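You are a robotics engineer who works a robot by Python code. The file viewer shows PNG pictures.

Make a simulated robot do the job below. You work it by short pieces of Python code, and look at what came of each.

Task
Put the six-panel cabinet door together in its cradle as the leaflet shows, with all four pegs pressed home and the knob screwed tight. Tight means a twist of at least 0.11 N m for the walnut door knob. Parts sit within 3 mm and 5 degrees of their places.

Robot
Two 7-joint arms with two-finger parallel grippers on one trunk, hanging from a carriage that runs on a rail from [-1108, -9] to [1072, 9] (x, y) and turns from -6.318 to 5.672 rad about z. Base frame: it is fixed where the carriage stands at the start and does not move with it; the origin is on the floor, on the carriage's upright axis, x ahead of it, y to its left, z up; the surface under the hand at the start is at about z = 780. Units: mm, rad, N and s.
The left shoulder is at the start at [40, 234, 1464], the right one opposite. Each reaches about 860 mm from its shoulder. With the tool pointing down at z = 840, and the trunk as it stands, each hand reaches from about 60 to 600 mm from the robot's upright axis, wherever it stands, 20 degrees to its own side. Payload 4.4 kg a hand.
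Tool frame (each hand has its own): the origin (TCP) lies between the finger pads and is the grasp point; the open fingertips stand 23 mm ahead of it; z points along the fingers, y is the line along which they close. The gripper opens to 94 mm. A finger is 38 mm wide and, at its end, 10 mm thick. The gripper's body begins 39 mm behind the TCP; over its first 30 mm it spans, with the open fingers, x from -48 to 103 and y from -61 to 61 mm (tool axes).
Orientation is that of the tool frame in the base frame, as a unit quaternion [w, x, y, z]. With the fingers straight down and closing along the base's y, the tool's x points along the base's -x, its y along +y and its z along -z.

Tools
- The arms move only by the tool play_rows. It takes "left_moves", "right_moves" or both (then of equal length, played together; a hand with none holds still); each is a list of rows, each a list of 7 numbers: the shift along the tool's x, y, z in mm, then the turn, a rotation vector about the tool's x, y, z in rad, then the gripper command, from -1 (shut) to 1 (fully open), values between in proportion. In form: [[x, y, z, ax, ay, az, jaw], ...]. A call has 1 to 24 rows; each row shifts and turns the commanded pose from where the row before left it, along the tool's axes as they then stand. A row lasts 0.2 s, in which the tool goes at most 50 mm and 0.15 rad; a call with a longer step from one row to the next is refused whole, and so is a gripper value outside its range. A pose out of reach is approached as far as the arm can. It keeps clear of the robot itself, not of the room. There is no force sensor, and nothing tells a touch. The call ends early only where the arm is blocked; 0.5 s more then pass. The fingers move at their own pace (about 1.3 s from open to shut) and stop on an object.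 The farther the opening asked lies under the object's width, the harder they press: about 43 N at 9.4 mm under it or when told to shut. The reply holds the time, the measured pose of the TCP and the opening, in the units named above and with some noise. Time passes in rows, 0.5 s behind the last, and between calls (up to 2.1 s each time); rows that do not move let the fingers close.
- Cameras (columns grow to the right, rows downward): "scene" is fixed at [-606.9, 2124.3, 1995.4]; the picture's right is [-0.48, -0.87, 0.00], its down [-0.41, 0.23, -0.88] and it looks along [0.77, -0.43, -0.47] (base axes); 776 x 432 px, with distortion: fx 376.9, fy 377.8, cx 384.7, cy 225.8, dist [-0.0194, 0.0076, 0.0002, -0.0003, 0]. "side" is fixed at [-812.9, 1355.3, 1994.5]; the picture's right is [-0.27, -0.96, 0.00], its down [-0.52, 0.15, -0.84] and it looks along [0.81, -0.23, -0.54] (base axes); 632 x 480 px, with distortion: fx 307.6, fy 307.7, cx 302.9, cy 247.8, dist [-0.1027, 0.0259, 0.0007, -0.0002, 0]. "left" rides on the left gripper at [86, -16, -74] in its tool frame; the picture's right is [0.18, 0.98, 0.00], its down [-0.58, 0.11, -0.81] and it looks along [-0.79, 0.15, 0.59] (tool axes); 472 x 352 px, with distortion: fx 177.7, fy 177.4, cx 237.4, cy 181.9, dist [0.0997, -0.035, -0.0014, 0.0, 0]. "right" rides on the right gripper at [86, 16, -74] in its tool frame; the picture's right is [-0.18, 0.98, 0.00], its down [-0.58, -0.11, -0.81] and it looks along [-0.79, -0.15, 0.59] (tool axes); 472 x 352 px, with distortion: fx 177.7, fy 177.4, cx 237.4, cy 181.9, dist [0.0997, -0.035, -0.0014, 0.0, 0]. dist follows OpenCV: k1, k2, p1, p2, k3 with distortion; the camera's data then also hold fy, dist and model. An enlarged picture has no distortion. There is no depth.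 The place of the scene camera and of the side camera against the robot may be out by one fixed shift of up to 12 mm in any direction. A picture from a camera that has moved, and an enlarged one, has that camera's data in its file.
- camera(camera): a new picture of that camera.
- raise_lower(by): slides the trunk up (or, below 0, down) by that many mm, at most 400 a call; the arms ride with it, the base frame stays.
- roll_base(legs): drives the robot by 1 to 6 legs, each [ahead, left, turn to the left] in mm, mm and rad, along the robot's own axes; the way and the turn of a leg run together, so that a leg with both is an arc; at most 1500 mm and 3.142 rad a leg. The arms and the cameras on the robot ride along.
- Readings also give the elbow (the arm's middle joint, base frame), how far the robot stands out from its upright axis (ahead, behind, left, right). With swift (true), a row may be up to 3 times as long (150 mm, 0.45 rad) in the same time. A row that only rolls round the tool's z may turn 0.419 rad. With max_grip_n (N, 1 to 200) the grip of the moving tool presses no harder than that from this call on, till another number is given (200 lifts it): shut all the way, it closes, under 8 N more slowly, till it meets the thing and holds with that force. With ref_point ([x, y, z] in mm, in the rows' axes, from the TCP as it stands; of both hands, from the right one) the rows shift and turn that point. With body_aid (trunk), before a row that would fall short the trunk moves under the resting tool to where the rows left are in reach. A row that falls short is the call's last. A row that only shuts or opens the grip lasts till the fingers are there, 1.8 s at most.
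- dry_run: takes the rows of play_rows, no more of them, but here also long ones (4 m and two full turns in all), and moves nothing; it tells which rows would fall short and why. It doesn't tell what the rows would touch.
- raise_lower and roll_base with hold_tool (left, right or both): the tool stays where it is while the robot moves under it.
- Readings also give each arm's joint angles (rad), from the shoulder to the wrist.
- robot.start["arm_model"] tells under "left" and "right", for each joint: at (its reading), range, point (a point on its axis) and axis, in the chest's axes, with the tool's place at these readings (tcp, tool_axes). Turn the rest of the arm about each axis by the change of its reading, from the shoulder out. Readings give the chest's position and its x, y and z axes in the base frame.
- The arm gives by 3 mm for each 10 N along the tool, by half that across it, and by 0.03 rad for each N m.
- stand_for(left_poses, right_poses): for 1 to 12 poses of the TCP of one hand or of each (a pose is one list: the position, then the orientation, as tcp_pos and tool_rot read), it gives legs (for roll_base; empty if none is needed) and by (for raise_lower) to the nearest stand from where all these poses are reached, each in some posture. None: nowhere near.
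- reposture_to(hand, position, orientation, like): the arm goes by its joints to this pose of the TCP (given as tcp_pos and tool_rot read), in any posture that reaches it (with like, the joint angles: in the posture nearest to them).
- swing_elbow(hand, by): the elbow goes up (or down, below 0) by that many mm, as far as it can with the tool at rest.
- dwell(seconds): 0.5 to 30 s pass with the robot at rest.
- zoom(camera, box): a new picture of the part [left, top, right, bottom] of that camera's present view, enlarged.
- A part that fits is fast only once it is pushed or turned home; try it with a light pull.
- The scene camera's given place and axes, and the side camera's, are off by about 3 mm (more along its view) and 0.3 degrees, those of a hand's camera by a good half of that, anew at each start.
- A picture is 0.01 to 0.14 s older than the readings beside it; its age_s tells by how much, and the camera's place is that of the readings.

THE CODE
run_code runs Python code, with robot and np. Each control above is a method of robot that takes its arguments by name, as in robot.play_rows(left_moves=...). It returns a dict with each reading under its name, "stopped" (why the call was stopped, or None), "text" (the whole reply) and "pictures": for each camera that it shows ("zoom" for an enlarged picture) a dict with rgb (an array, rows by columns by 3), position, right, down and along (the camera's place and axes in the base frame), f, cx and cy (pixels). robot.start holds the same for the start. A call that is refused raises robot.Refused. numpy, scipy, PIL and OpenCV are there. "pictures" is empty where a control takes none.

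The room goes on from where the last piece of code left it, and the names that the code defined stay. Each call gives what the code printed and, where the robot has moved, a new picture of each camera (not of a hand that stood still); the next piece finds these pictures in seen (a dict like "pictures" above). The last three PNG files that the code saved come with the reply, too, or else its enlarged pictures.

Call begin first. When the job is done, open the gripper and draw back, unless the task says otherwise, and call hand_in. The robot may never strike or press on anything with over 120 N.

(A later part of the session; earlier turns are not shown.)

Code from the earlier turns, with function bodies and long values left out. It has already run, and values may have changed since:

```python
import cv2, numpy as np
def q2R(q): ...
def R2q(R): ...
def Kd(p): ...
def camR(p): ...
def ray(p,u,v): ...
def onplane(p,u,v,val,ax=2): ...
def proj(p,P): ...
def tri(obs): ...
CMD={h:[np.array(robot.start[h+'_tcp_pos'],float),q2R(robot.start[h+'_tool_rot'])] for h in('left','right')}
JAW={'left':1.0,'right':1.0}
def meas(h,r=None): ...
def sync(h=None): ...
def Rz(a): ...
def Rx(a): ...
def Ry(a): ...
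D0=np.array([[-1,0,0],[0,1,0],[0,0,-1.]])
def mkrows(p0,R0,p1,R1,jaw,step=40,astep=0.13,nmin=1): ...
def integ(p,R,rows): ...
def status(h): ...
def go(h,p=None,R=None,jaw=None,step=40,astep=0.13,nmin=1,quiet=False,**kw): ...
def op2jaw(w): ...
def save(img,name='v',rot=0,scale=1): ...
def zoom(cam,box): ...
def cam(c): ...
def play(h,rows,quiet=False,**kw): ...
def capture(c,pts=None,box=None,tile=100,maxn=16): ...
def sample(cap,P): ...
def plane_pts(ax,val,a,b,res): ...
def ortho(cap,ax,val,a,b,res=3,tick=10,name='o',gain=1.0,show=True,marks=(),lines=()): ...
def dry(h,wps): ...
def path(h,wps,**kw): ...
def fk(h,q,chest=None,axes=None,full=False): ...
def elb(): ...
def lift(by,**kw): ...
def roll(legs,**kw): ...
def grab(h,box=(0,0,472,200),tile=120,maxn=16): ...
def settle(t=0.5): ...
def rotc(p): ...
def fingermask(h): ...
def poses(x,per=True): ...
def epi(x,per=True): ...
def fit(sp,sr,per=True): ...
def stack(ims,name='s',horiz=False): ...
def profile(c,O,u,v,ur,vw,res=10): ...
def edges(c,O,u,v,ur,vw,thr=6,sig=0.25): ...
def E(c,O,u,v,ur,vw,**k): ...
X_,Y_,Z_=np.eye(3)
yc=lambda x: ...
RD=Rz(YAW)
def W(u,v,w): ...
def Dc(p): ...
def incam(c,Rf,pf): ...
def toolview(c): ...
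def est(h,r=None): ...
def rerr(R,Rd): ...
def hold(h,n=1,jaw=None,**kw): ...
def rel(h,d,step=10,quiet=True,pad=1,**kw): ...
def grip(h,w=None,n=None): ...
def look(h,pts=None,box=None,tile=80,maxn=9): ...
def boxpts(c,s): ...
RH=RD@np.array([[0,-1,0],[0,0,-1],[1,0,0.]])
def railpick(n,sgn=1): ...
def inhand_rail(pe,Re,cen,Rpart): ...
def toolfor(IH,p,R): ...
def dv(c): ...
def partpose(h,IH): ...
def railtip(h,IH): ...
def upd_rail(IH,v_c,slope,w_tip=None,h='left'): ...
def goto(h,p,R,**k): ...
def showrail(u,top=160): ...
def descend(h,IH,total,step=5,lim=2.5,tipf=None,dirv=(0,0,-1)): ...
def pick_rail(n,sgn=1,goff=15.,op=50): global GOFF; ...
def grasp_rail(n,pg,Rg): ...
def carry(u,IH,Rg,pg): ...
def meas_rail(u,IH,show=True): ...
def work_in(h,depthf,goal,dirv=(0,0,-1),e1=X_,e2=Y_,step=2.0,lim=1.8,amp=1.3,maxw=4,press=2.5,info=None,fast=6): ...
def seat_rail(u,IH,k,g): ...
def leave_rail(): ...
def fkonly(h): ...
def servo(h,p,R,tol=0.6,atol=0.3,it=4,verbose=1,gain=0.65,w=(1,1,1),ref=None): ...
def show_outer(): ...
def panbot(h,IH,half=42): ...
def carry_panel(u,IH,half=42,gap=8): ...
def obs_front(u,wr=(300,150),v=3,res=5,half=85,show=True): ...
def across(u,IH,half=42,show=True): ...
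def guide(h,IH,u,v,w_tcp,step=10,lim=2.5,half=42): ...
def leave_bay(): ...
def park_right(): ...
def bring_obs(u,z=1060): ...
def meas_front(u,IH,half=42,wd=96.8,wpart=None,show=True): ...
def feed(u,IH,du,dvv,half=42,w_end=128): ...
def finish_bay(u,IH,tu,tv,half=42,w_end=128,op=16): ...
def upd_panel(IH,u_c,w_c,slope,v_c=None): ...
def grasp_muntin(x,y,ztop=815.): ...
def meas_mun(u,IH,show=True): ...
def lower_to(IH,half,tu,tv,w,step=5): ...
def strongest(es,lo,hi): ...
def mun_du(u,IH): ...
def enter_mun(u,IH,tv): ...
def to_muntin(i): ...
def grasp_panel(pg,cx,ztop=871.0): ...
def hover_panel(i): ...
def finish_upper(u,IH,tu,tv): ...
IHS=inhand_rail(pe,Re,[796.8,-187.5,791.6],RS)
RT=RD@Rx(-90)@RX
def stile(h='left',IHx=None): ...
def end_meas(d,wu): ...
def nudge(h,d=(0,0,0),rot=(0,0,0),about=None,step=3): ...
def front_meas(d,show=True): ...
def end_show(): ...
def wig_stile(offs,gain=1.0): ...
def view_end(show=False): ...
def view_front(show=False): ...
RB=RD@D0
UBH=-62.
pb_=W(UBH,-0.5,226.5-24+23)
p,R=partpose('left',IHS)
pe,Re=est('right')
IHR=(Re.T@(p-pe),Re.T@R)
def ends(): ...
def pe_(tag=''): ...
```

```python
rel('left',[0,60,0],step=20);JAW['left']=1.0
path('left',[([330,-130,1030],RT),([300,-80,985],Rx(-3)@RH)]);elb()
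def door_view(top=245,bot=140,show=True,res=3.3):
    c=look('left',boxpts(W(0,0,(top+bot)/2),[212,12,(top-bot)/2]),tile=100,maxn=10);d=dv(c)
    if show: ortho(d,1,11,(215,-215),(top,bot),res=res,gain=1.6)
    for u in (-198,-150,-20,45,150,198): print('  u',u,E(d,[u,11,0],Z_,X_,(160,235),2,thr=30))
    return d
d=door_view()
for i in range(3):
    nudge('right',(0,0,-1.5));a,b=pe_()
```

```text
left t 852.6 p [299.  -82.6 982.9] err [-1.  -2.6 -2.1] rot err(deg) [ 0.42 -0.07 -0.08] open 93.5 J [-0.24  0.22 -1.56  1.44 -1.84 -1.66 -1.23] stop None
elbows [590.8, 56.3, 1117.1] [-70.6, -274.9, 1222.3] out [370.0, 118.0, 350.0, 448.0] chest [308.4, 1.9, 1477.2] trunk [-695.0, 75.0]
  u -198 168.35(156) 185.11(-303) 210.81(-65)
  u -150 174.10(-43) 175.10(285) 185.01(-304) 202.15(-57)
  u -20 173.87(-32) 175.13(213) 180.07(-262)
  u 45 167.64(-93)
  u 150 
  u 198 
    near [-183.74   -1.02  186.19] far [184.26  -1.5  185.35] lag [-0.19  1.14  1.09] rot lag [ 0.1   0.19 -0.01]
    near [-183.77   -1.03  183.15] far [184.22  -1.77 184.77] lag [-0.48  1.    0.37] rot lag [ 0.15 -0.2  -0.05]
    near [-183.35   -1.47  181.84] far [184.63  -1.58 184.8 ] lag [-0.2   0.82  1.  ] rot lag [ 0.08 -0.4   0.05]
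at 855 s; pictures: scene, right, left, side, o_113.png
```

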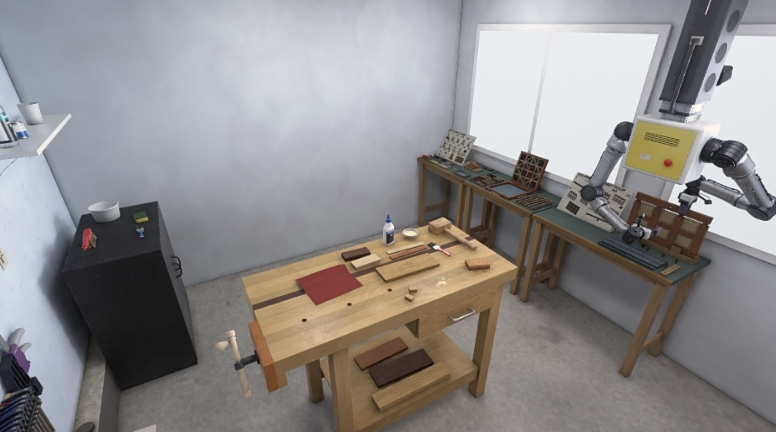

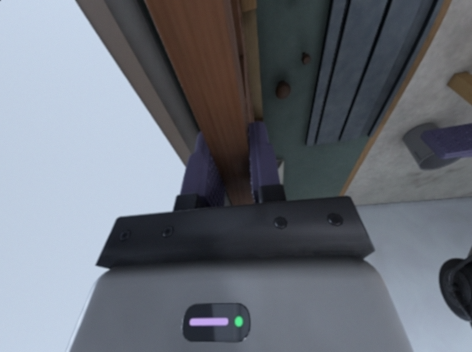

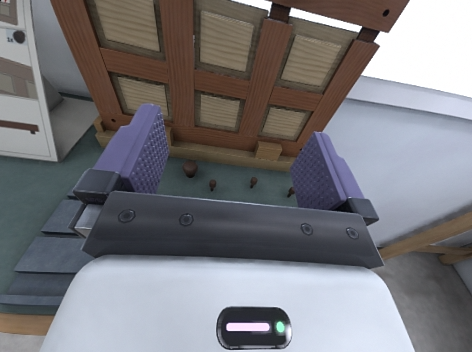

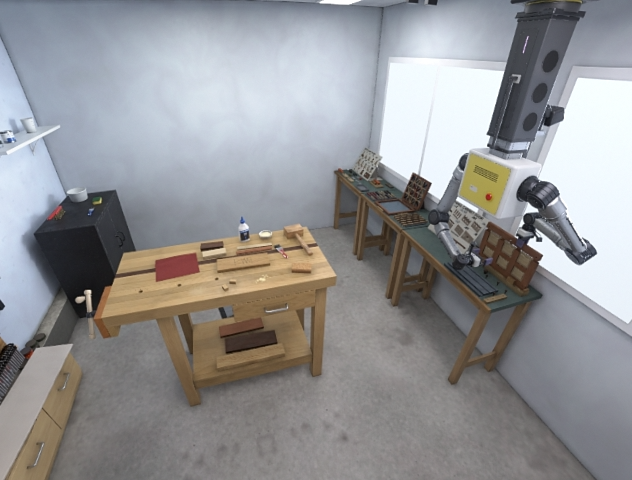

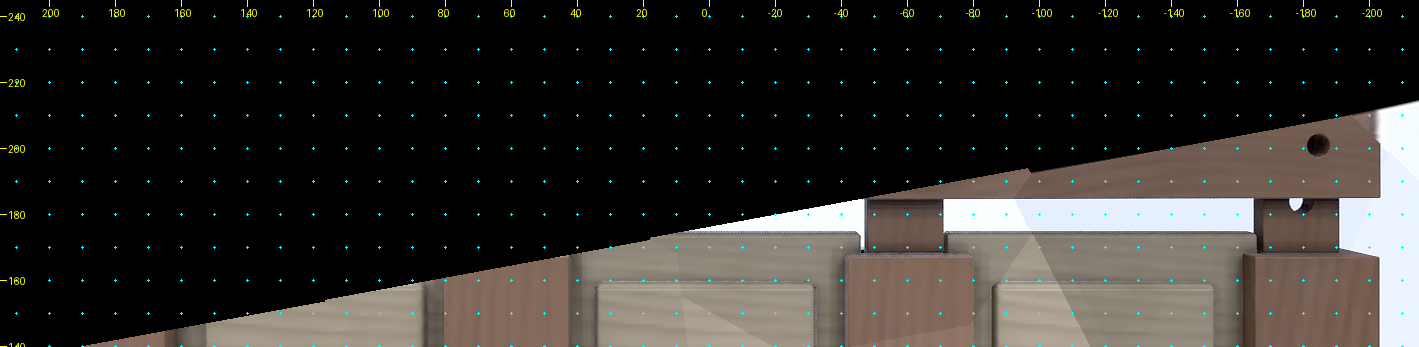

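```python
path('left',[([300,-70,1050],Rx(3)@RH)],quiet=True)
d=door_view()
cur=np.zeros(3)
for o in [(-0.8,0,0),(-1.6,0,0),(-2.4,0,0),(0.8,0,0),(1.6,0,0)]:
    a,b=ends()
    if b[2]<183.3: break
    o=np.array(o,float);rel('right',o-cur,step=1.0);cur=o;pe_(str(o))
d=door_view()
```

```text
u -198 170.10(63) 170.84(73) 181.27(-288) 220.94(35) 222.56(103)
  u -150 161.00(-32) 176.64(-54) 178.58(318) 181.73(-300) 221.64(51) 225.90(230)
  u -20 161.00(-41) 176.66(-46) 177.57(80) 178.69(219) 182.96(-290) 219.98(-55)
  u 45 168.09(-34) 176.68(-58) 177.43(52) 178.67(245) 183.58(-285) 207.45(-63)
  u 150 161.23(-41) 176.74(-62) 178.75(192) 180.88(-42) 184.68(-56) 186.44(-53)
  u 198 177.98(-127)
   [-0.8  0.   0. ] near [-183.81    0.69  182.1 ] far [184.17   0.17 185.  ] lag [0.13 2.81 1.24] rot lag [ 0.13 -0.4  -0.01]
   [-1.6  0.   0. ] near [-184.74   -0.08  182.12] far [183.24  -0.16 185.03] lag [-0.    2.22  1.26] rot lag [ 0.06 -0.4   0.06]
   [-2.4  0.   0. ] near [-184.75   -0.15  182.12] far [183.24  -0.23 185.03] lag [0.8  2.15 1.26] rot lag [ 0.06 -0.4   0.06]
   [0.8 0.  0. ] near [-183.16   -0.21  182.75] far [184.83  -0.18 185.32] lag [-0.78  2.13  1.78] rot lag [ 0.09 -0.35  0.08]
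   [1.6 0.  0. ] near [-181.52    0.16  181.65] far [186.46   0.15 185.5 ] lag [-0.08  2.46  1.11] rot lag [ 0.14 -0.54  0.07]
  u -198 169.43(62) 170.48(72) 180.35(-289) 220.77(103)
  u -150 176.56(-52) 178.54(304) 180.96(-289) 220.72(39) 225.09(227)
  u -20 160.93(-38) 162.59(32) 176.10(-30) 176.66(-48) 177.56(76) 178.68(222) 182.66(-285) 220.02(-51)
  u 45 176.69(-57) 177.42(52) 178.70(242) 183.53(-285) 207.49(-60)
  u 150 161.45(-42) 176.92(-58) 178.94(189) 180.75(-37) 185.10(-53) 186.37(-51)
  u 198 177.98(-117)
at 860 s; pictures: scene, left, side, o_114.png, o_115.png
```

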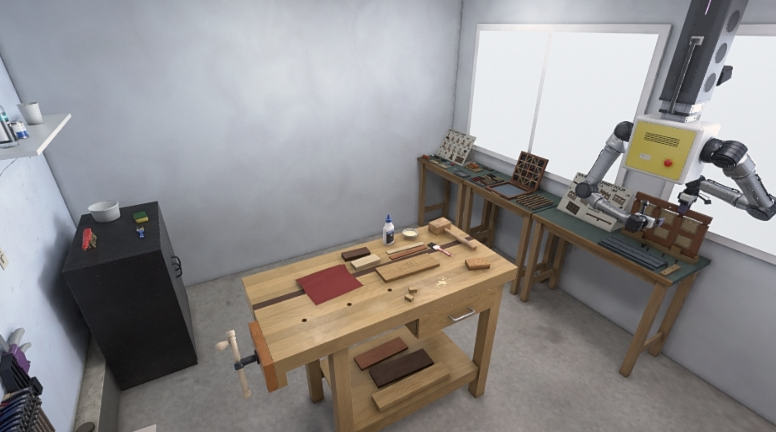

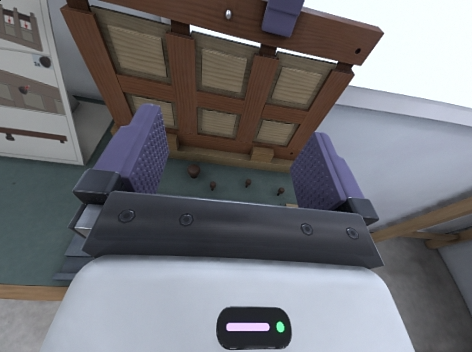

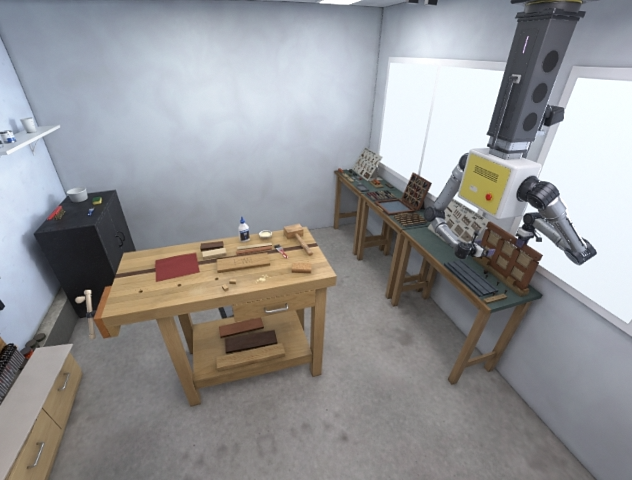

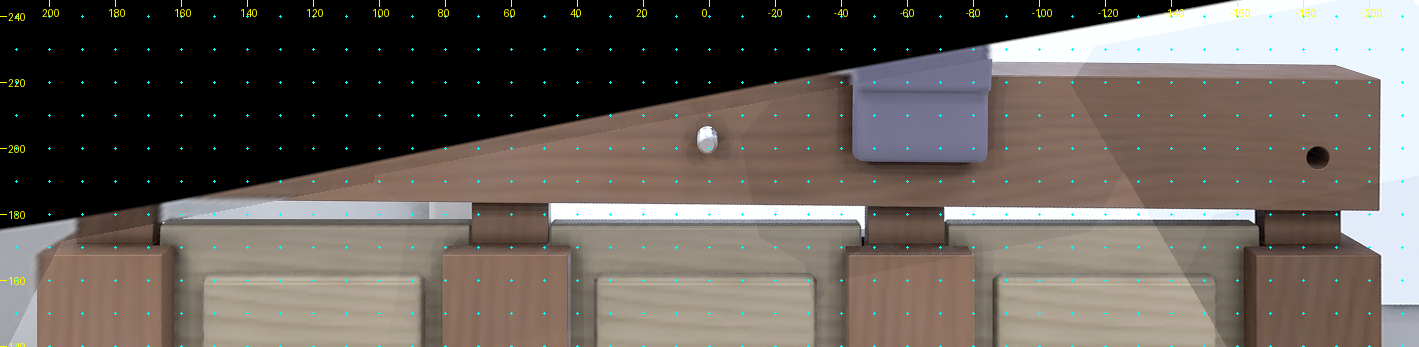

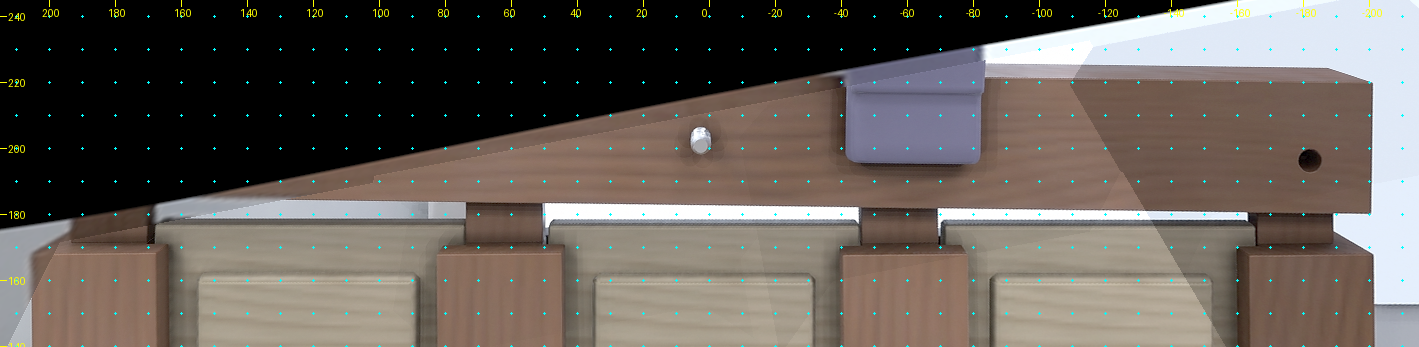

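```python
nudge('right',(0,0,2.0),(0,-0.7,0));pe_('unloaded')
rel('right',[-4.0,0,0],step=1.0);pe_('drawn')
piv=W(-184,0,202)
nudge('right',(0,0,-0.5),(0,0.35,0),about=piv);pe_()
nudge('right',(0,0,-0.5),(0,0.35,0),about=piv);pe_()
nudge('right',(0,0,-1.0));pe_()
path('left',[([320,-60,1075],Rx(8)@RH)],quiet=True)
d=door_view()
```

```text
unloaded near [-181.7    -0.01  183.96] far [186.29  -0.45 186.31] lag [-0.1   2.34  0.91] rot lag [-0.14  0.39  0.  ]
   drawn near [-184.44    0.63  182.43] far [183.54   0.23 186.32] lag [ 1.    2.94 -0.1 ] rot lag [-0.09  0.15  0.01]
    near [-185.4     0.65  182.11] far [182.56   0.21 187.28] lag [-0.23  2.94  1.23] rot lag [-0.1 -0.4  0. ]
    near [-184.77    0.33  181.31] far [183.19   0.42 187.09] lag [0.22 2.94 1.86] rot lag [-0.3  -0.85  0.08]
    near [-184.39    0.84  180.73] far [183.56   0.53 186.89] lag [0.55 3.33 2.4 ] rot lag [-0.31 -0.91  0.02]
  u -198 170.34(57) 171.08(68) 172.19(67) 179.07(-288) 218.62(37) 221.30(75) 222.04(77)
  u -150 161.40(-36) 177.13(-48) 179.54(255) 180.14(-214) 219.57(34) 226.24(256)
  u -20 161.52(-43) 163.19(35) 177.43(-64) 178.41(43) 179.74(257) 182.56(-281) 222.56(87) 226.27(-136)
  u 45 167.83(-38) 177.36(-59) 179.68(258) 183.83(-277) 214.34(-78)
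  u 150 161.81(-36) 177.54(-57) 179.95(177) 185.84(-156) 192.33(-77)
  u 198 183.21(-163)
at 864 s; pictures: scene, right, left, side, o_116.png
```

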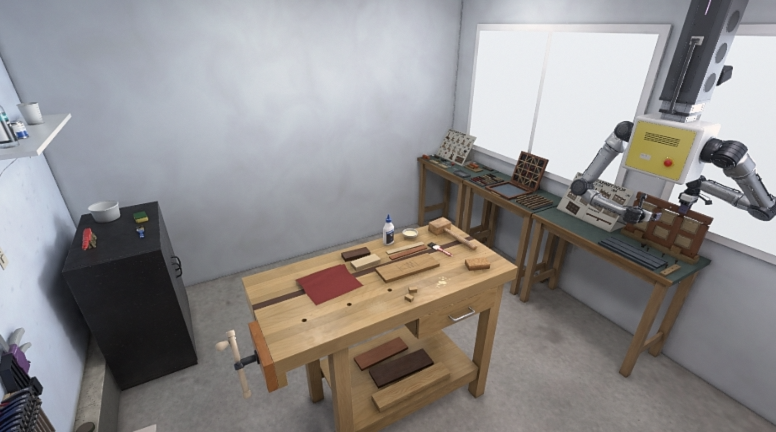

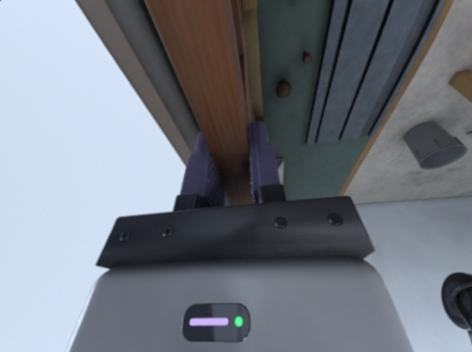

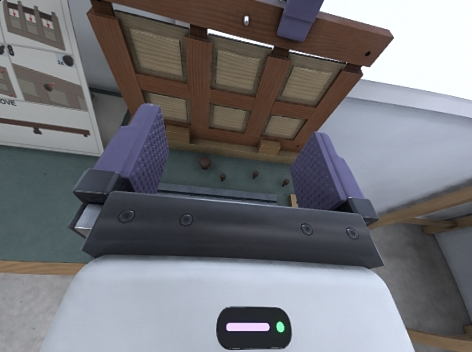

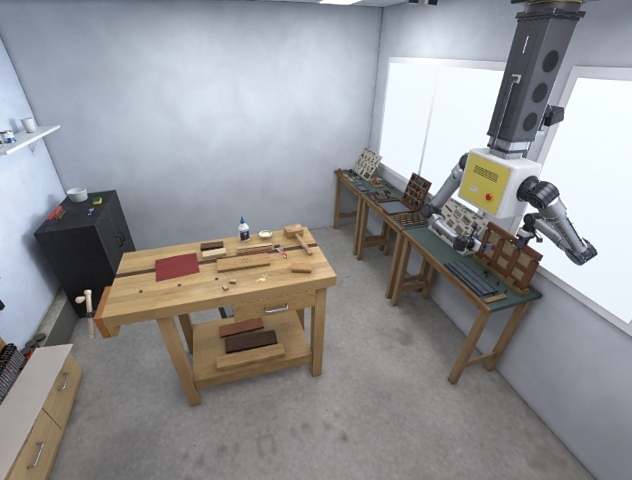

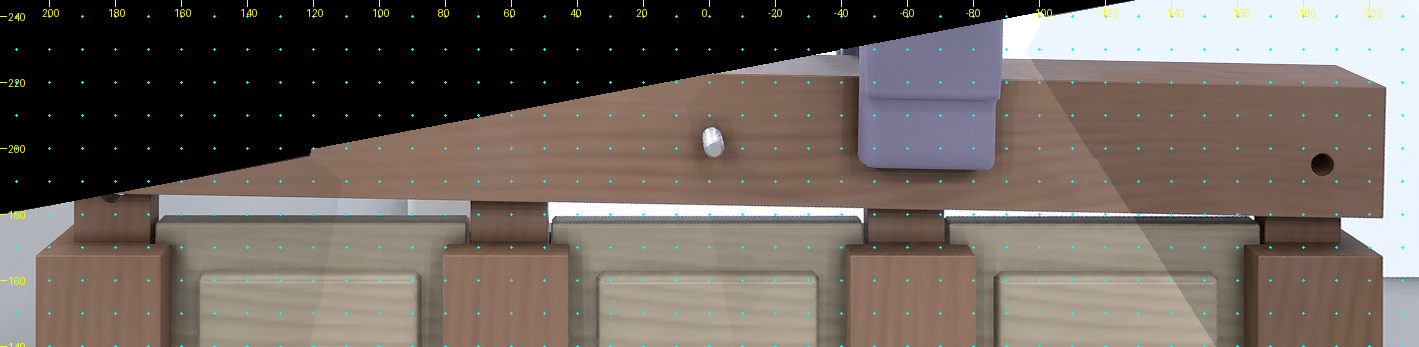

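```python
nudge('right',(0,0,1.5),(0,-0.4,0));pe_('eased')
path('left',[([430,-120,1070],Ry(-10)@Rx(12)@RH)]);elb()
def far_view(show=True):
    c=look('left',boxpts(W(100,0,195),[115,12,40]),tile=90,maxn=9);d=dv(c);wu=ends()[1][2]
    if show: ortho(d,1,11,(215,-15),(235,150),res=6,gain=1.6)
    print(d['pos'],'\n stile end',E(d,[0,11,wu+5],X_,Z_,(197,210),2,thr=15),'\n rails',E(d,[0,11,163],X_,Z_,(35,210),2,thr=25))
    for u in (20,100,150,199): print('  u',u,E(d,[u,11,0],Z_,X_,(165,190),2,thr=30))
    return d
d=far_view()
```

```text
eased near [-185.09   -0.08  181.3 ] far [182.87  -0.18 186.63] lag [-0.05  2.26  1.21] rot lag [-0.01 -0.37  0.05]
left t 866.4 p [ 429.7 -121.5 1069.7] err [-0.3 -1.5 -0.3] rot err(deg) [ 0.5  -0.08 -0.12] open 93.5 J [-0.26  0.65 -1.49  2.12 -1.57 -1.54 -1.64] stop None
elbows [741.1, 47.8, 1171.2] [-74.6, -270.2, 1220.3] out [368.0, 97.0, 503.0, 453.0] chest [308.5, 3.5, 1477.9] trunk [-695.0, 75.0]
[115.22 246.3  318.63] 
 stile end 202.87(146) 
 rails 41.99(29) 79.93(-25) 154.82(-30) 165.60(28) 203.41(142)
  u 20 178.07(-55) 180.93(286) 183.34(-277)
  u 100 178.40(-41) 181.29(119) 184.53(-103)
  u 150 178.39(-50) 181.33(180) 185.32(-144)
  u 199 167.12(37) 180.99(-34) 186.08(-152)
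at 866 s; pictures: scene, left, side, o_117.png
```

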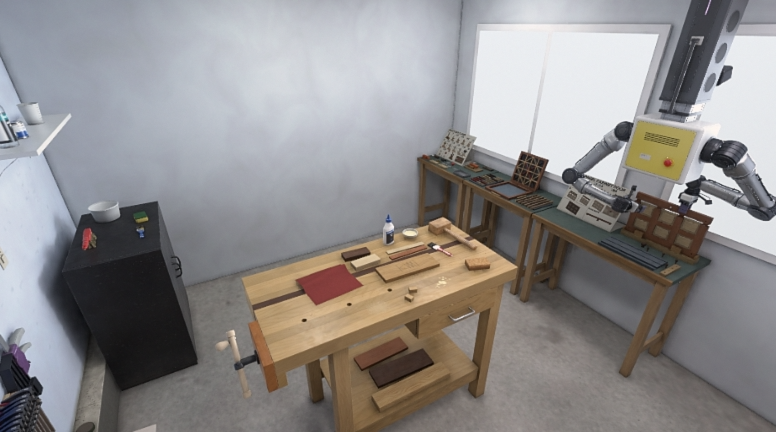

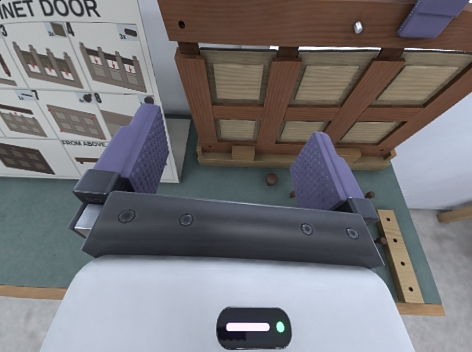

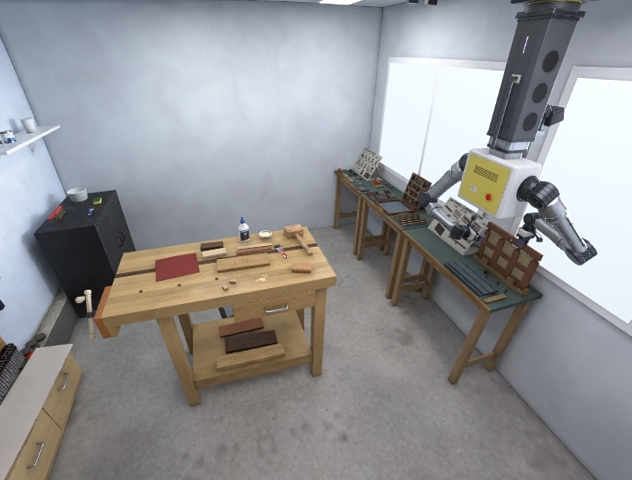

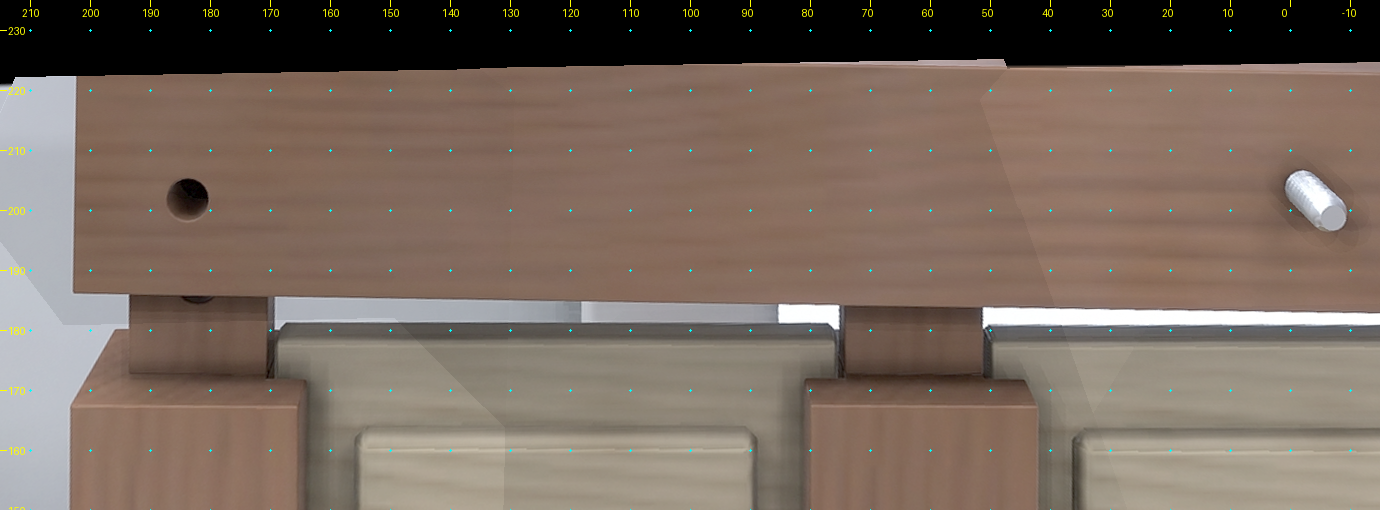

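```python
import inspect
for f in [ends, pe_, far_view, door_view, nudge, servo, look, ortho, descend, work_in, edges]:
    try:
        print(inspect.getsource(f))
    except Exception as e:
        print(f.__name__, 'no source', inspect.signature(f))
pe_()
status()
```

```text
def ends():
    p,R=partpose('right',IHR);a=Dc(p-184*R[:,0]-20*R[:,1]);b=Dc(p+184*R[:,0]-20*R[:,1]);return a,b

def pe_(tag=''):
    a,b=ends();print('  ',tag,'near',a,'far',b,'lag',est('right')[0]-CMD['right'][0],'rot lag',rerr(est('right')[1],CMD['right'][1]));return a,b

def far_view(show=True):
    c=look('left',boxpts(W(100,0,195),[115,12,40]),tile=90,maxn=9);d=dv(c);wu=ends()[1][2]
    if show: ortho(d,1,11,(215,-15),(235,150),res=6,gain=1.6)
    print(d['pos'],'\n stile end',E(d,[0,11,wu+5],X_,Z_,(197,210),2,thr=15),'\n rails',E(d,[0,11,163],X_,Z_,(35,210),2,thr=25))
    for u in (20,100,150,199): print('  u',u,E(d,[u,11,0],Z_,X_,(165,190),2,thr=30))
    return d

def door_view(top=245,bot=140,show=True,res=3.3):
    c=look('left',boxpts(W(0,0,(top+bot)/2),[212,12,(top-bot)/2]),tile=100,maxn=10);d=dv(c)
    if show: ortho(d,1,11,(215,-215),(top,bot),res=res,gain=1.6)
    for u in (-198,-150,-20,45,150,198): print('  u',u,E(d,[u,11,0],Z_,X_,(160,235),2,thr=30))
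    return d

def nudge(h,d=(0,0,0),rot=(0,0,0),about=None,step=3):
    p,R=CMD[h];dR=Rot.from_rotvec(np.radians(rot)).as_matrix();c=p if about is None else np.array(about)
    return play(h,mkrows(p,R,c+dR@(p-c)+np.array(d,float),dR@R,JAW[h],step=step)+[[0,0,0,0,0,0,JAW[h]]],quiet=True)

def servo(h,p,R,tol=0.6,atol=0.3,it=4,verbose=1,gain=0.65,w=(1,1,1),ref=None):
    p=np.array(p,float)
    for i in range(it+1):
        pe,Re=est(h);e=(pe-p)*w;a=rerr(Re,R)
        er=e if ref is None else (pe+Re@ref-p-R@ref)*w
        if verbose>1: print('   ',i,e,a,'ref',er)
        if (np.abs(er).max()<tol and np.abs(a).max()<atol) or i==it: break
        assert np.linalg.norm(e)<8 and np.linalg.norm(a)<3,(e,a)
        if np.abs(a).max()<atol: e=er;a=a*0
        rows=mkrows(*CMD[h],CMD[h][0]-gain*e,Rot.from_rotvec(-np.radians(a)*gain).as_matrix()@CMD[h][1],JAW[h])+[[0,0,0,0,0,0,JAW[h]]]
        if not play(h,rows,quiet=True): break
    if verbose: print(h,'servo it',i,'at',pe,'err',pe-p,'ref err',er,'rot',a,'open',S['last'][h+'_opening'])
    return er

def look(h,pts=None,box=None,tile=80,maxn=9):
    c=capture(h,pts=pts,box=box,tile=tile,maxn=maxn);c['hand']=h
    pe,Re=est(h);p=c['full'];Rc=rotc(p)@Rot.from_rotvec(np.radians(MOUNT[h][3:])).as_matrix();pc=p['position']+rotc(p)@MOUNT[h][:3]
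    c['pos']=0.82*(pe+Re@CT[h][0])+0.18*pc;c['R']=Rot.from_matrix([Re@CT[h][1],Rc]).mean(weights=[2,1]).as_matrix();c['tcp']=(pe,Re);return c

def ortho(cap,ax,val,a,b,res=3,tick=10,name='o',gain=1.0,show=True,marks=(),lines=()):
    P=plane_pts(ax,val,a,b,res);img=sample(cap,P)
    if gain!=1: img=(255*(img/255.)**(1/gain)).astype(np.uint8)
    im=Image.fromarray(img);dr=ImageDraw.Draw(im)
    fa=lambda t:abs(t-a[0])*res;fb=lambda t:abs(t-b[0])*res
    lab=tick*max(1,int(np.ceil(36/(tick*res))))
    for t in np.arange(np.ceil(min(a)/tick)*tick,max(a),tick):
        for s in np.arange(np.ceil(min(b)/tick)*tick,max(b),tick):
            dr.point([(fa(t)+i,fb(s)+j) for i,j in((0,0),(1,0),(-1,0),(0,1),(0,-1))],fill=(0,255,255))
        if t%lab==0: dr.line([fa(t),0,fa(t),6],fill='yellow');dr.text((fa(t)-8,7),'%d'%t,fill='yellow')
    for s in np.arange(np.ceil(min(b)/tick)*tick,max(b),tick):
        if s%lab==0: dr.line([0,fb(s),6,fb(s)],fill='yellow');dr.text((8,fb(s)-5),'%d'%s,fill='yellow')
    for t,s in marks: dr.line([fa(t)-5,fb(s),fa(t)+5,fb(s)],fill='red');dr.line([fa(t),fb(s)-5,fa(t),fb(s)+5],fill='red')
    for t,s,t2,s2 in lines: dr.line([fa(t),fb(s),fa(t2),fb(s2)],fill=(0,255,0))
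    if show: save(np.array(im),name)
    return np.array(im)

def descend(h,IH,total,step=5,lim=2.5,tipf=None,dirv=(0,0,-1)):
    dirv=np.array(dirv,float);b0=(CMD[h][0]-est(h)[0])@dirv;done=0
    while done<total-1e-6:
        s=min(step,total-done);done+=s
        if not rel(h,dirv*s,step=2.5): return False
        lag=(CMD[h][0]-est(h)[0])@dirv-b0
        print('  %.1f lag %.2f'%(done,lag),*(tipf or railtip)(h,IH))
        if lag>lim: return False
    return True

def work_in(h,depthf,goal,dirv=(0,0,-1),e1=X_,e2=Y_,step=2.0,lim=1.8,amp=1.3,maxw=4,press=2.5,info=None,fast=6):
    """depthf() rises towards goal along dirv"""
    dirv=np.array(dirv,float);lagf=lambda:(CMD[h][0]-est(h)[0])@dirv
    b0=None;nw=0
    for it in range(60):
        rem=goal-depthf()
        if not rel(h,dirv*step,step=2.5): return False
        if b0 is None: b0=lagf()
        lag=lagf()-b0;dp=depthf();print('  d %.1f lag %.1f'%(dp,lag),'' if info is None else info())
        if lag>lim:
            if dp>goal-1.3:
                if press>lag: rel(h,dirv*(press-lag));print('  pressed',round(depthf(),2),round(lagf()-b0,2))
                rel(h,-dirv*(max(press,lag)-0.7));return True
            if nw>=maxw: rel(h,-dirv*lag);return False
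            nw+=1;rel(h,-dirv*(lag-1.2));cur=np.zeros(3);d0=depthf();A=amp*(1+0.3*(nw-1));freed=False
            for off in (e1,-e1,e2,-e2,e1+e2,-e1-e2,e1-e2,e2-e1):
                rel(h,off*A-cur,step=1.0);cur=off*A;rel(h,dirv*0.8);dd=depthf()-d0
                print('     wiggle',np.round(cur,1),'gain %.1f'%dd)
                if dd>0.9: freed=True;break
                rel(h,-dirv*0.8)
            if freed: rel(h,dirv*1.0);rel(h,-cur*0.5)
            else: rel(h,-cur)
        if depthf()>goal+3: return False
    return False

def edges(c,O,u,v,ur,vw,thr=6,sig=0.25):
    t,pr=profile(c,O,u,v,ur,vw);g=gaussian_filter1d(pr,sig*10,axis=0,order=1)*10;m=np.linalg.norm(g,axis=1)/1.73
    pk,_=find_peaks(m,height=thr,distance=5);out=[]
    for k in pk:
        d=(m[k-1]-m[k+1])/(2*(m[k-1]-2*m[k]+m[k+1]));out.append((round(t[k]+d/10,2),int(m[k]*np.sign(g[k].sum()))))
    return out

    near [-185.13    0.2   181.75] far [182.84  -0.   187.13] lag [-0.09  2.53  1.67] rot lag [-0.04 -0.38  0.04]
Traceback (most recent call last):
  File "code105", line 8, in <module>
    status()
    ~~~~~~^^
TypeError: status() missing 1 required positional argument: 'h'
at 866 s; pictures: none, as the robot has not moved
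```

```python
status('left');status('right')
d=door_view(top=245,bot=130,res=3.3)
d=far_view()
```

```text
left t 866.4 p [ 429.7 -121.5 1069.7] err [-0.3 -1.5 -0.3] rot err(deg) [ 0.5  -0.08 -0.12] open 93.5 J [-0.26  0.65 -1.49  2.12 -1.57 -1.54 -1.64] stop None
right t 866.4 p [ 250.6 -314.5 1071.1] err [0.25 2.15 0.02] rot err(deg) [ 0.   -0.4   0.09] open 22.1 J [ 0.72  0.5  -1.42  2.09  0.79 -1.66 -0.07] stop None
  u -198 
  u -150 177.13(-42) 177.94(-52) 180.73(31)
  u -20 162.13(-44) 163.85(46) 177.35(-38) 178.23(-48) 180.96(301) 182.78(-286) 224.53(-94)
  u 45 167.54(-49) 171.88(30) 178.13(-48) 180.95(278) 183.74(-277) 223.88(-96)
  u 150 162.69(-33) 178.38(-53) 181.36(172) 185.34(-145) 222.65(-73)
  u 198 167.11(30) 186.09(-152) 221.30(-77)
[115.22 246.3  318.63] 
 stile end 202.87(156) 
 rails 41.99(29) 79.93(-25) 154.83(-27) 165.61(26) 203.41(130)
  u 20 178.07(-55) 180.94(286) 183.35(-284)
  u 100 178.39(-41) 181.29(120) 184.53(-107)
  u 150 178.40(-45) 181.34(171) 185.32(-153)
  u 199 167.12(33) 186.08(-160)
at 866 s; pictures: o_118.png, o_119.png
```

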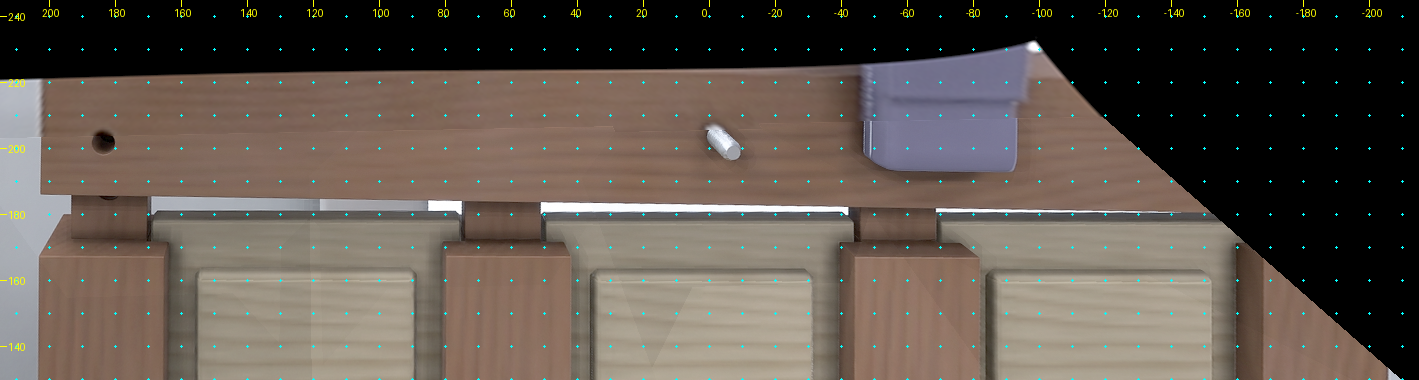

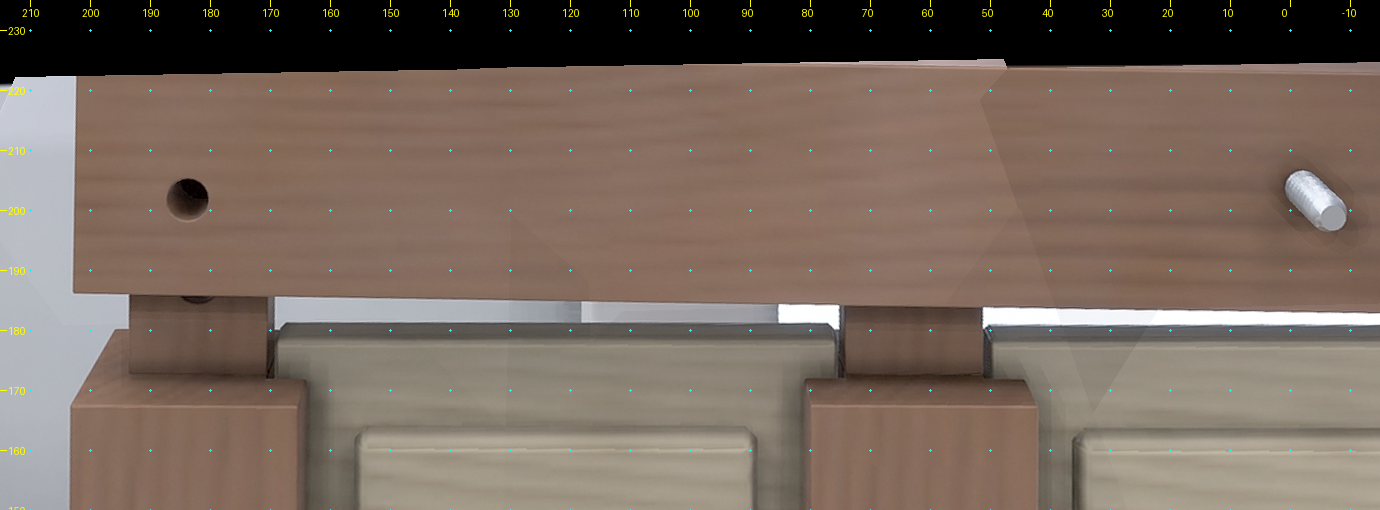

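```python
p0,R0=CMD['left']
Rt=Rx(42)@RH
pt=W(120,72,250)
print(pt)
ok=path('left',[(pt+np.array([0,50,0]),Rt),(pt,Rt)])
status('left');pe_()
c=look('left',boxpts(W(70,11,176),[140,10,12]),tile=70,maxn=10);d=dv(c);print(d['pos'])
ortho(d,2,168,(215,-75),(-5,30),res=5,gain=1.6)
```

```text
[ 433.73 -241.08 1100.5 ]
left t 868.2 p [ 433.4 -242.1 1096.5] err [-0.33 -1.02 -4.  ] rot err(deg) [0.2  0.12 0.17] open 93.5 J [-0.05  0.64 -1.19  2.43 -0.61 -1.54 -1.93] stop None
left t 868.2 p [ 433.4 -242.1 1096.5] err [-0.33 -1.02 -4.  ] rot err(deg) [0.2  0.12 0.17] open 93.5 J [-0.05  0.64 -1.19  2.43 -0.61 -1.54 -1.93] stop None
    near [-184.98    0.45  181.67] far [182.97   0.24 187.26] lag [0.02 2.76 1.66] rot lag [-0.01 -0.42  0.04]
[134.5   69.46 359.78]
at 868 s; pictures: scene, left, side, o_120.png
```

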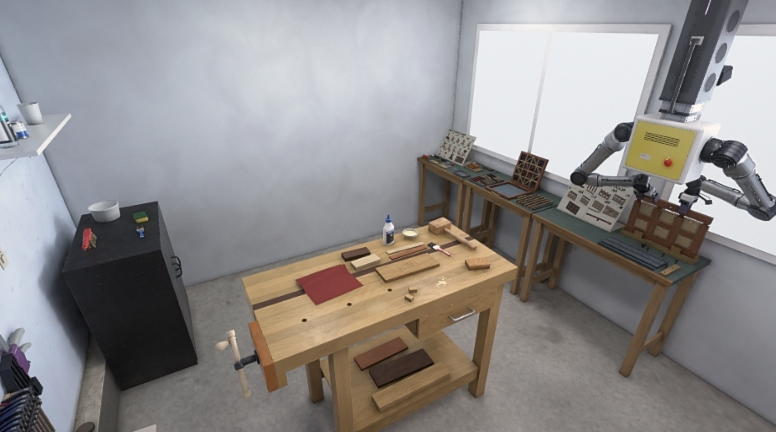

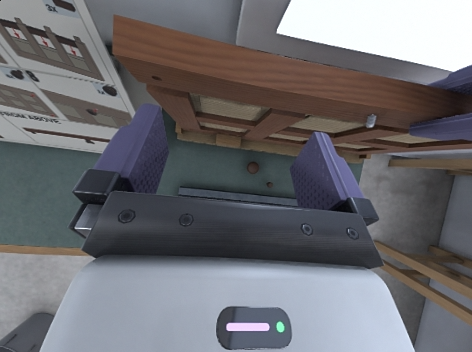

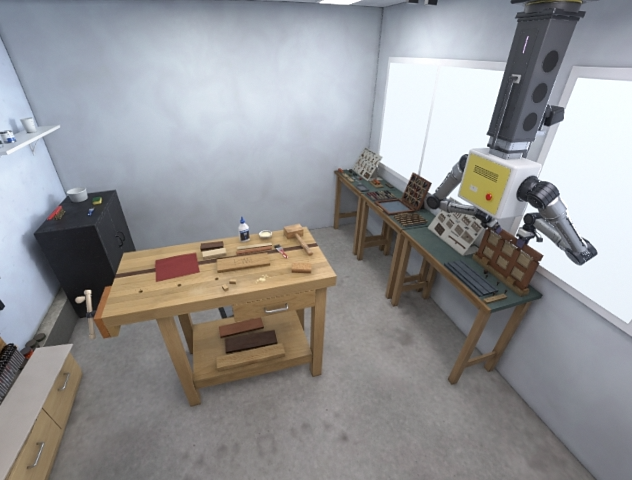

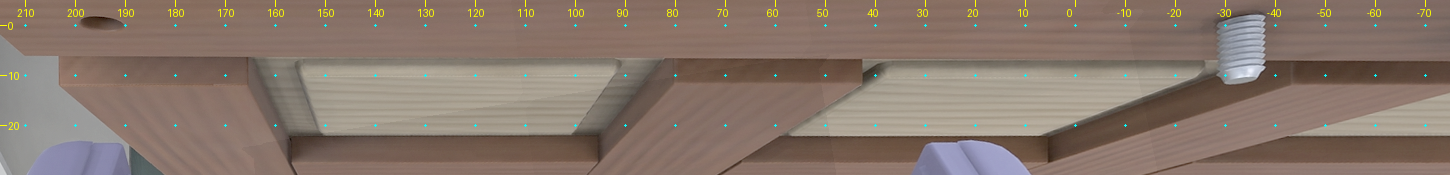

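```python
und=lambda u:182.95+u*0.0158+0.5
for u in (198,184,170,75,61,47,-50,-61,-70):
    print(u,'rail',E(d,[u,0,168],Y_,X_,(8.5,15),3,thr=5),' stile',E(d,[u,0,und(u)],Y_,X_,(8,14),3,thr=5))
ortho(d,2,168,(210,155),(0,20),res=20,gain=1.8,tick=5)
ortho(d,2,168,(90,35),(0,20),res=20,gain=1.8,tick=5)
```

```text
198 rail 11.58(13) 12.24(-11) 14.26(6)  stile 8.34(-5) 8.98(6) 10.34(5) 11.36(5) 12.22(32)
184 rail 11.87(17)  stile 8.90(8) 12.22(-40)
170 rail 11.80(21)  stile 8.57(7) 12.19(-50) 12.95(5)
75 rail 11.43(30)  stile 9.09(-5) 9.91(6) 11.27(6) 12.03(-68)
61 rail 11.42(31)  stile 8.74(-5) 9.50(7) 10.49(-5) 11.10(6) 12.00(-70)
47 rail 9.82(5) 11.45(31) 14.46(9)  stile 8.48(-8) 9.23(10) 10.10(-6) 10.81(7) 11.45(-7) 11.93(20) 12.46(-27)
-50 rail 11.73(50)  stile 8.83(8) 10.56(7) 11.85(-65)
-61 rail 11.76(51)  stile 8.41(9) 10.04(6) 10.83(-5) 11.86(-55)
-70 rail 11.75(48) 14.33(26)  stile 10.26(5) 10.88(5)
at 868 s; pictures: o_121.png, o_122.png
```

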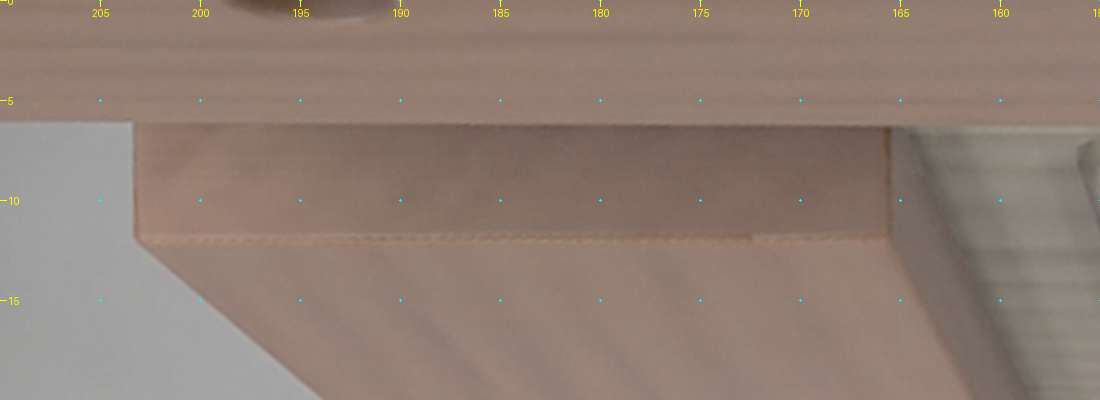

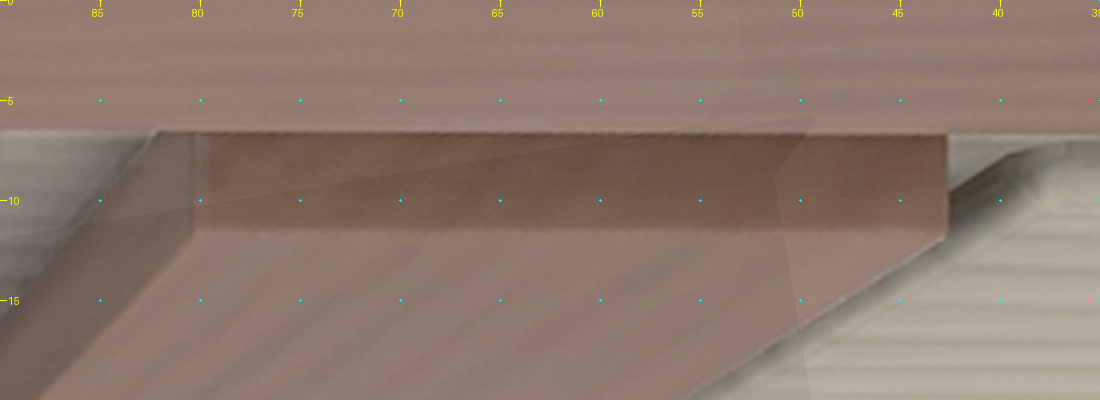

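```python
def best(c,O,u,v,ur,vw,sign=0,thr=5):
    e=[x for x in edges(c,np.array(O,float),u,v,ur,vw,thr=thr) if sign==0 or np.sign(x[1])==sign]
    return max(e,key=lambda x:abs(x[1]))[0] if e else np.nan
def vrel(show=False,off=-0.75):
    c=look('left',boxpts(W(70,11,176),[140,10,12]),tile=70,maxn=10);d=dv(c)
    a,b=ends();out=[]
    for u in (178,61,-61):
        wu=a[2]+(b[2]-a[2])*(u+184)/368+off
        s=best(d,[u,0,wu],Y_,X_,(7,16),4,-1);r=best(d,[u,0,168],Y_,X_,(s-2.2,s+2.2),4,1)
        out.append((u,round(s,2),round(r,2),round(r-s,2)))
    wu=b[2]+off+0.25
    se=best(d,[0,10.5,wu+3],X_,Z_,(198,208),1.5,1)
    re=[best(d,[0,9.5,168],X_,Y_,r,1.2,0) for r in ((200,207),(162,169),(77,84),(39,46))]
    print('  v (u,stile,rail,rel)',out,' stile end %.2f'%se,'rails',np.round(re,2))
    if show: ortho(d,2,168,(215,-75),(-5,30),res=5,gain=1.6)
    return d,out
vrel()
nudge('right',(0,0,2.5));pe_('up')
vrel()
nudge('right',(0,-1.0,0));pe_('back')
vrel()
nudge('right',(0,-1.0,0));pe_('back')
_=vrel(True)
```

```text
v (u,stile,rail,rel) [(178, np.float64(12.25), np.float64(11.92), np.float64(-0.33)), (61, np.float64(12.1), np.float64(11.41), np.float64(-0.69)), (-61, np.float64(11.95), np.float64(11.75), np.float64(-0.2))]  stile end 204.75 rails [203.39 165.37  79.62  39.43]
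   up near [-185.34    0.1   183.3 ] far [182.65   0.17 186.18] lag [-0.03  2.5  -0.11] rot lag [-0.    0.01  0.08]
  v (u,stile,rail,rel) [(178, np.float64(11.52), np.float64(11.58), np.float64(0.06)), (61, np.float64(11.48), np.float64(10.89), np.float64(-0.59)), (-61, np.float64(11.52), np.float64(11.5), np.float64(-0.02))]  stile end 203.95 rails [203.25 165.66  80.01  42.41]
   back near [-184.8    -1.08  184.62] far [183.19  -1.61 186.29] lag [0.64 2.16 0.81] rot lag [-0.06  0.19 -0.01]
  v (u,stile,rail,rel) [(178, np.float64(10.48), np.float64(10.83), np.float64(0.35)), (61, np.float64(10.44), np.float64(10.51), np.float64(0.07)), (-61, np.float64(10.41), np.float64(10.71), np.float64(0.3))]  stile end 202.63 rails [203.33 165.63  80.15  42.52]
   back near [-185.76   -1.42  184.85] far [182.24  -1.79 186.28] lag [-0.29  2.86  0.97] rot lag [-0.06  0.23  0.01]
  v (u,stile,rail,rel) [(178, np.float64(9.81), np.float64(10.31), np.float64(0.5)), (61, np.float64(9.8), np.float64(9.97), np.float64(0.17)), (-61, np.float64(9.71), np.float64(10.09), np.float64(0.38))]  stile end 201.52 rails [202.92 165.26  79.88  42.21]
at 870 s; pictures: scene, side, o_123.png
```

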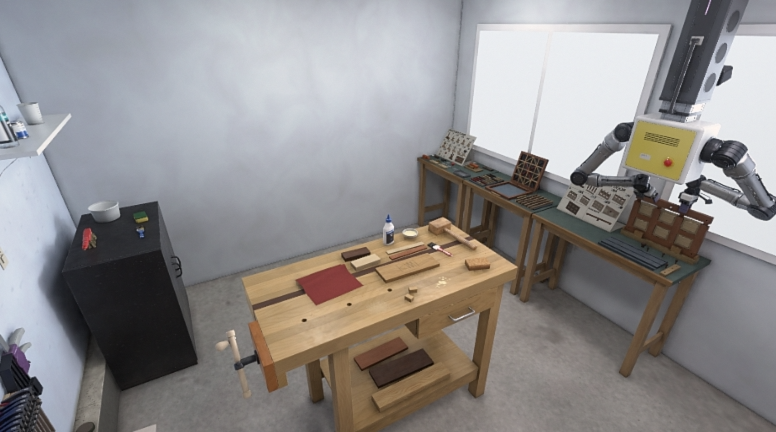

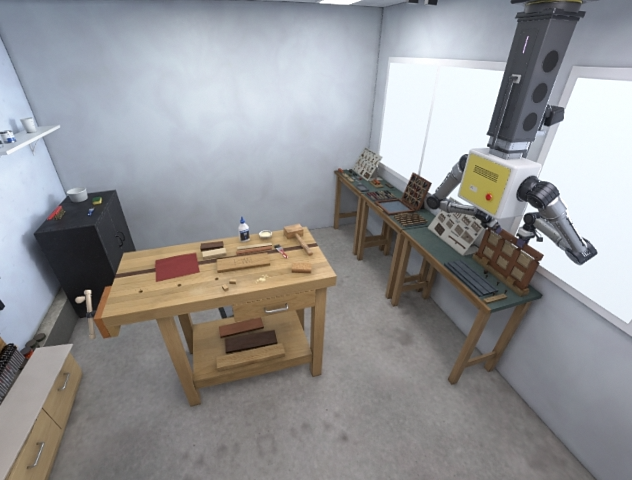

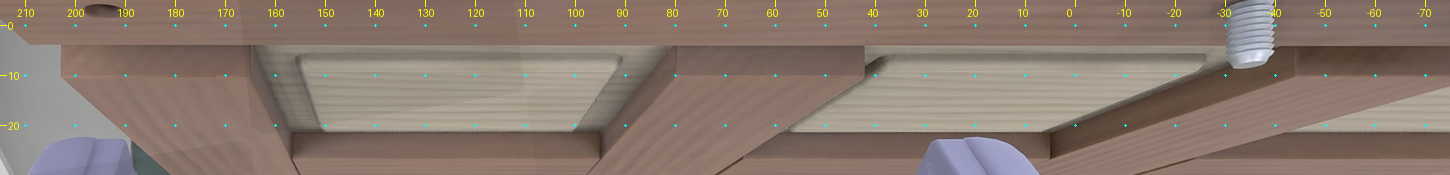

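```python
def vrel(show=False,off=-0.75):
    c=look('left',boxpts(W(70,11,176),[140,10,12]),tile=70,maxn=10);d=dv(c)
    a,b=ends();out=[]
    for u in (178,61,-61):
        wu=a[2]+(b[2]-a[2])*(u+184)/368+off
        s=best(d,[u,0,wu],Y_,X_,(7,16),4,-1);r=best(d,[u,0,168],Y_,X_,(s-2.2,s+2.2),4,1)
        out.append((u,s,r,r-s))
    out=np.array(out);wu=b[2]+off+0.25
    se=best(d,[0,out[0,1],wu+5],X_,Z_,(198,208),2.5,1)
    re=[best(d,[0,9.0,168],X_,Y_,r,0.8,0) for r in ((201,206),(163,168),(78,83),(41,45))]
    print('  stile v',out[:,1],'rel v',out[:,3],' stile end %.2f'%se,'rel u far %.2f mid %.2f'%((re[0]+re[1])/2-se+19,(re[2]+re[3])/2-se+141.67))
    if show: ortho(d,2,168,(215,-75),(-5,30),res=5,gain=1.6)
    return d,out
nudge('right',(0.6,0.5,0));pe_('fwd');vrel()
for i in range(3):
    nudge('right',(0,0,-1.5));a,b=pe_('down');vrel()
    if (est('right')[0]-CMD['right'][0])[2]>2.6: break
```

```text
fwd near [-183.93   -1.18  185.33] far [184.06  -1.62 187.14] lag [0.9  2.59 1.57] rot lag [-0.05  0.17  0.  ]
  stile v [10.34 10.27 10.23] rel v [0.41 0.14 0.35]  stile end 203.60 rel u far 0.64 mid -0.19
   down near [-184.23   -0.85  182.67] far [183.75  -1.28 186.44] lag [0.39 2.85 1.06] rot lag [ 0.05 -0.13  0.  ]
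  stile v [9.91 9.86 9.75] rel v [0.52 0.18 0.45]  stile end 203.71 rel u far 0.28 mid -0.00
   down near [-184.13   -1.06  181.18] far [183.83  -0.98 186.77] lag [0.29 2.79 1.67] rot lag [ 0.08 -0.41  0.08]
  stile v [10.06  9.96  9.83] rel v [0.58 0.28 0.45]  stile end 204.10 rel u far -1.44 mid -0.34
   down near [-183.13   -1.26  179.05] far [184.76  -1.23 187.68] lag [0.95 2.61 2.04] rot lag [ 0.03 -0.89  0.07]
  stile v [10.1   9.96  9.76] rel v [0.54 0.26 0.49]  stile end 204.47 rel u far -0.28 mid -0.50
at 872 s; pictures: scene, right, side, 2116_zoom.png, 2117_zoom.png, 2118_zoom.png
```

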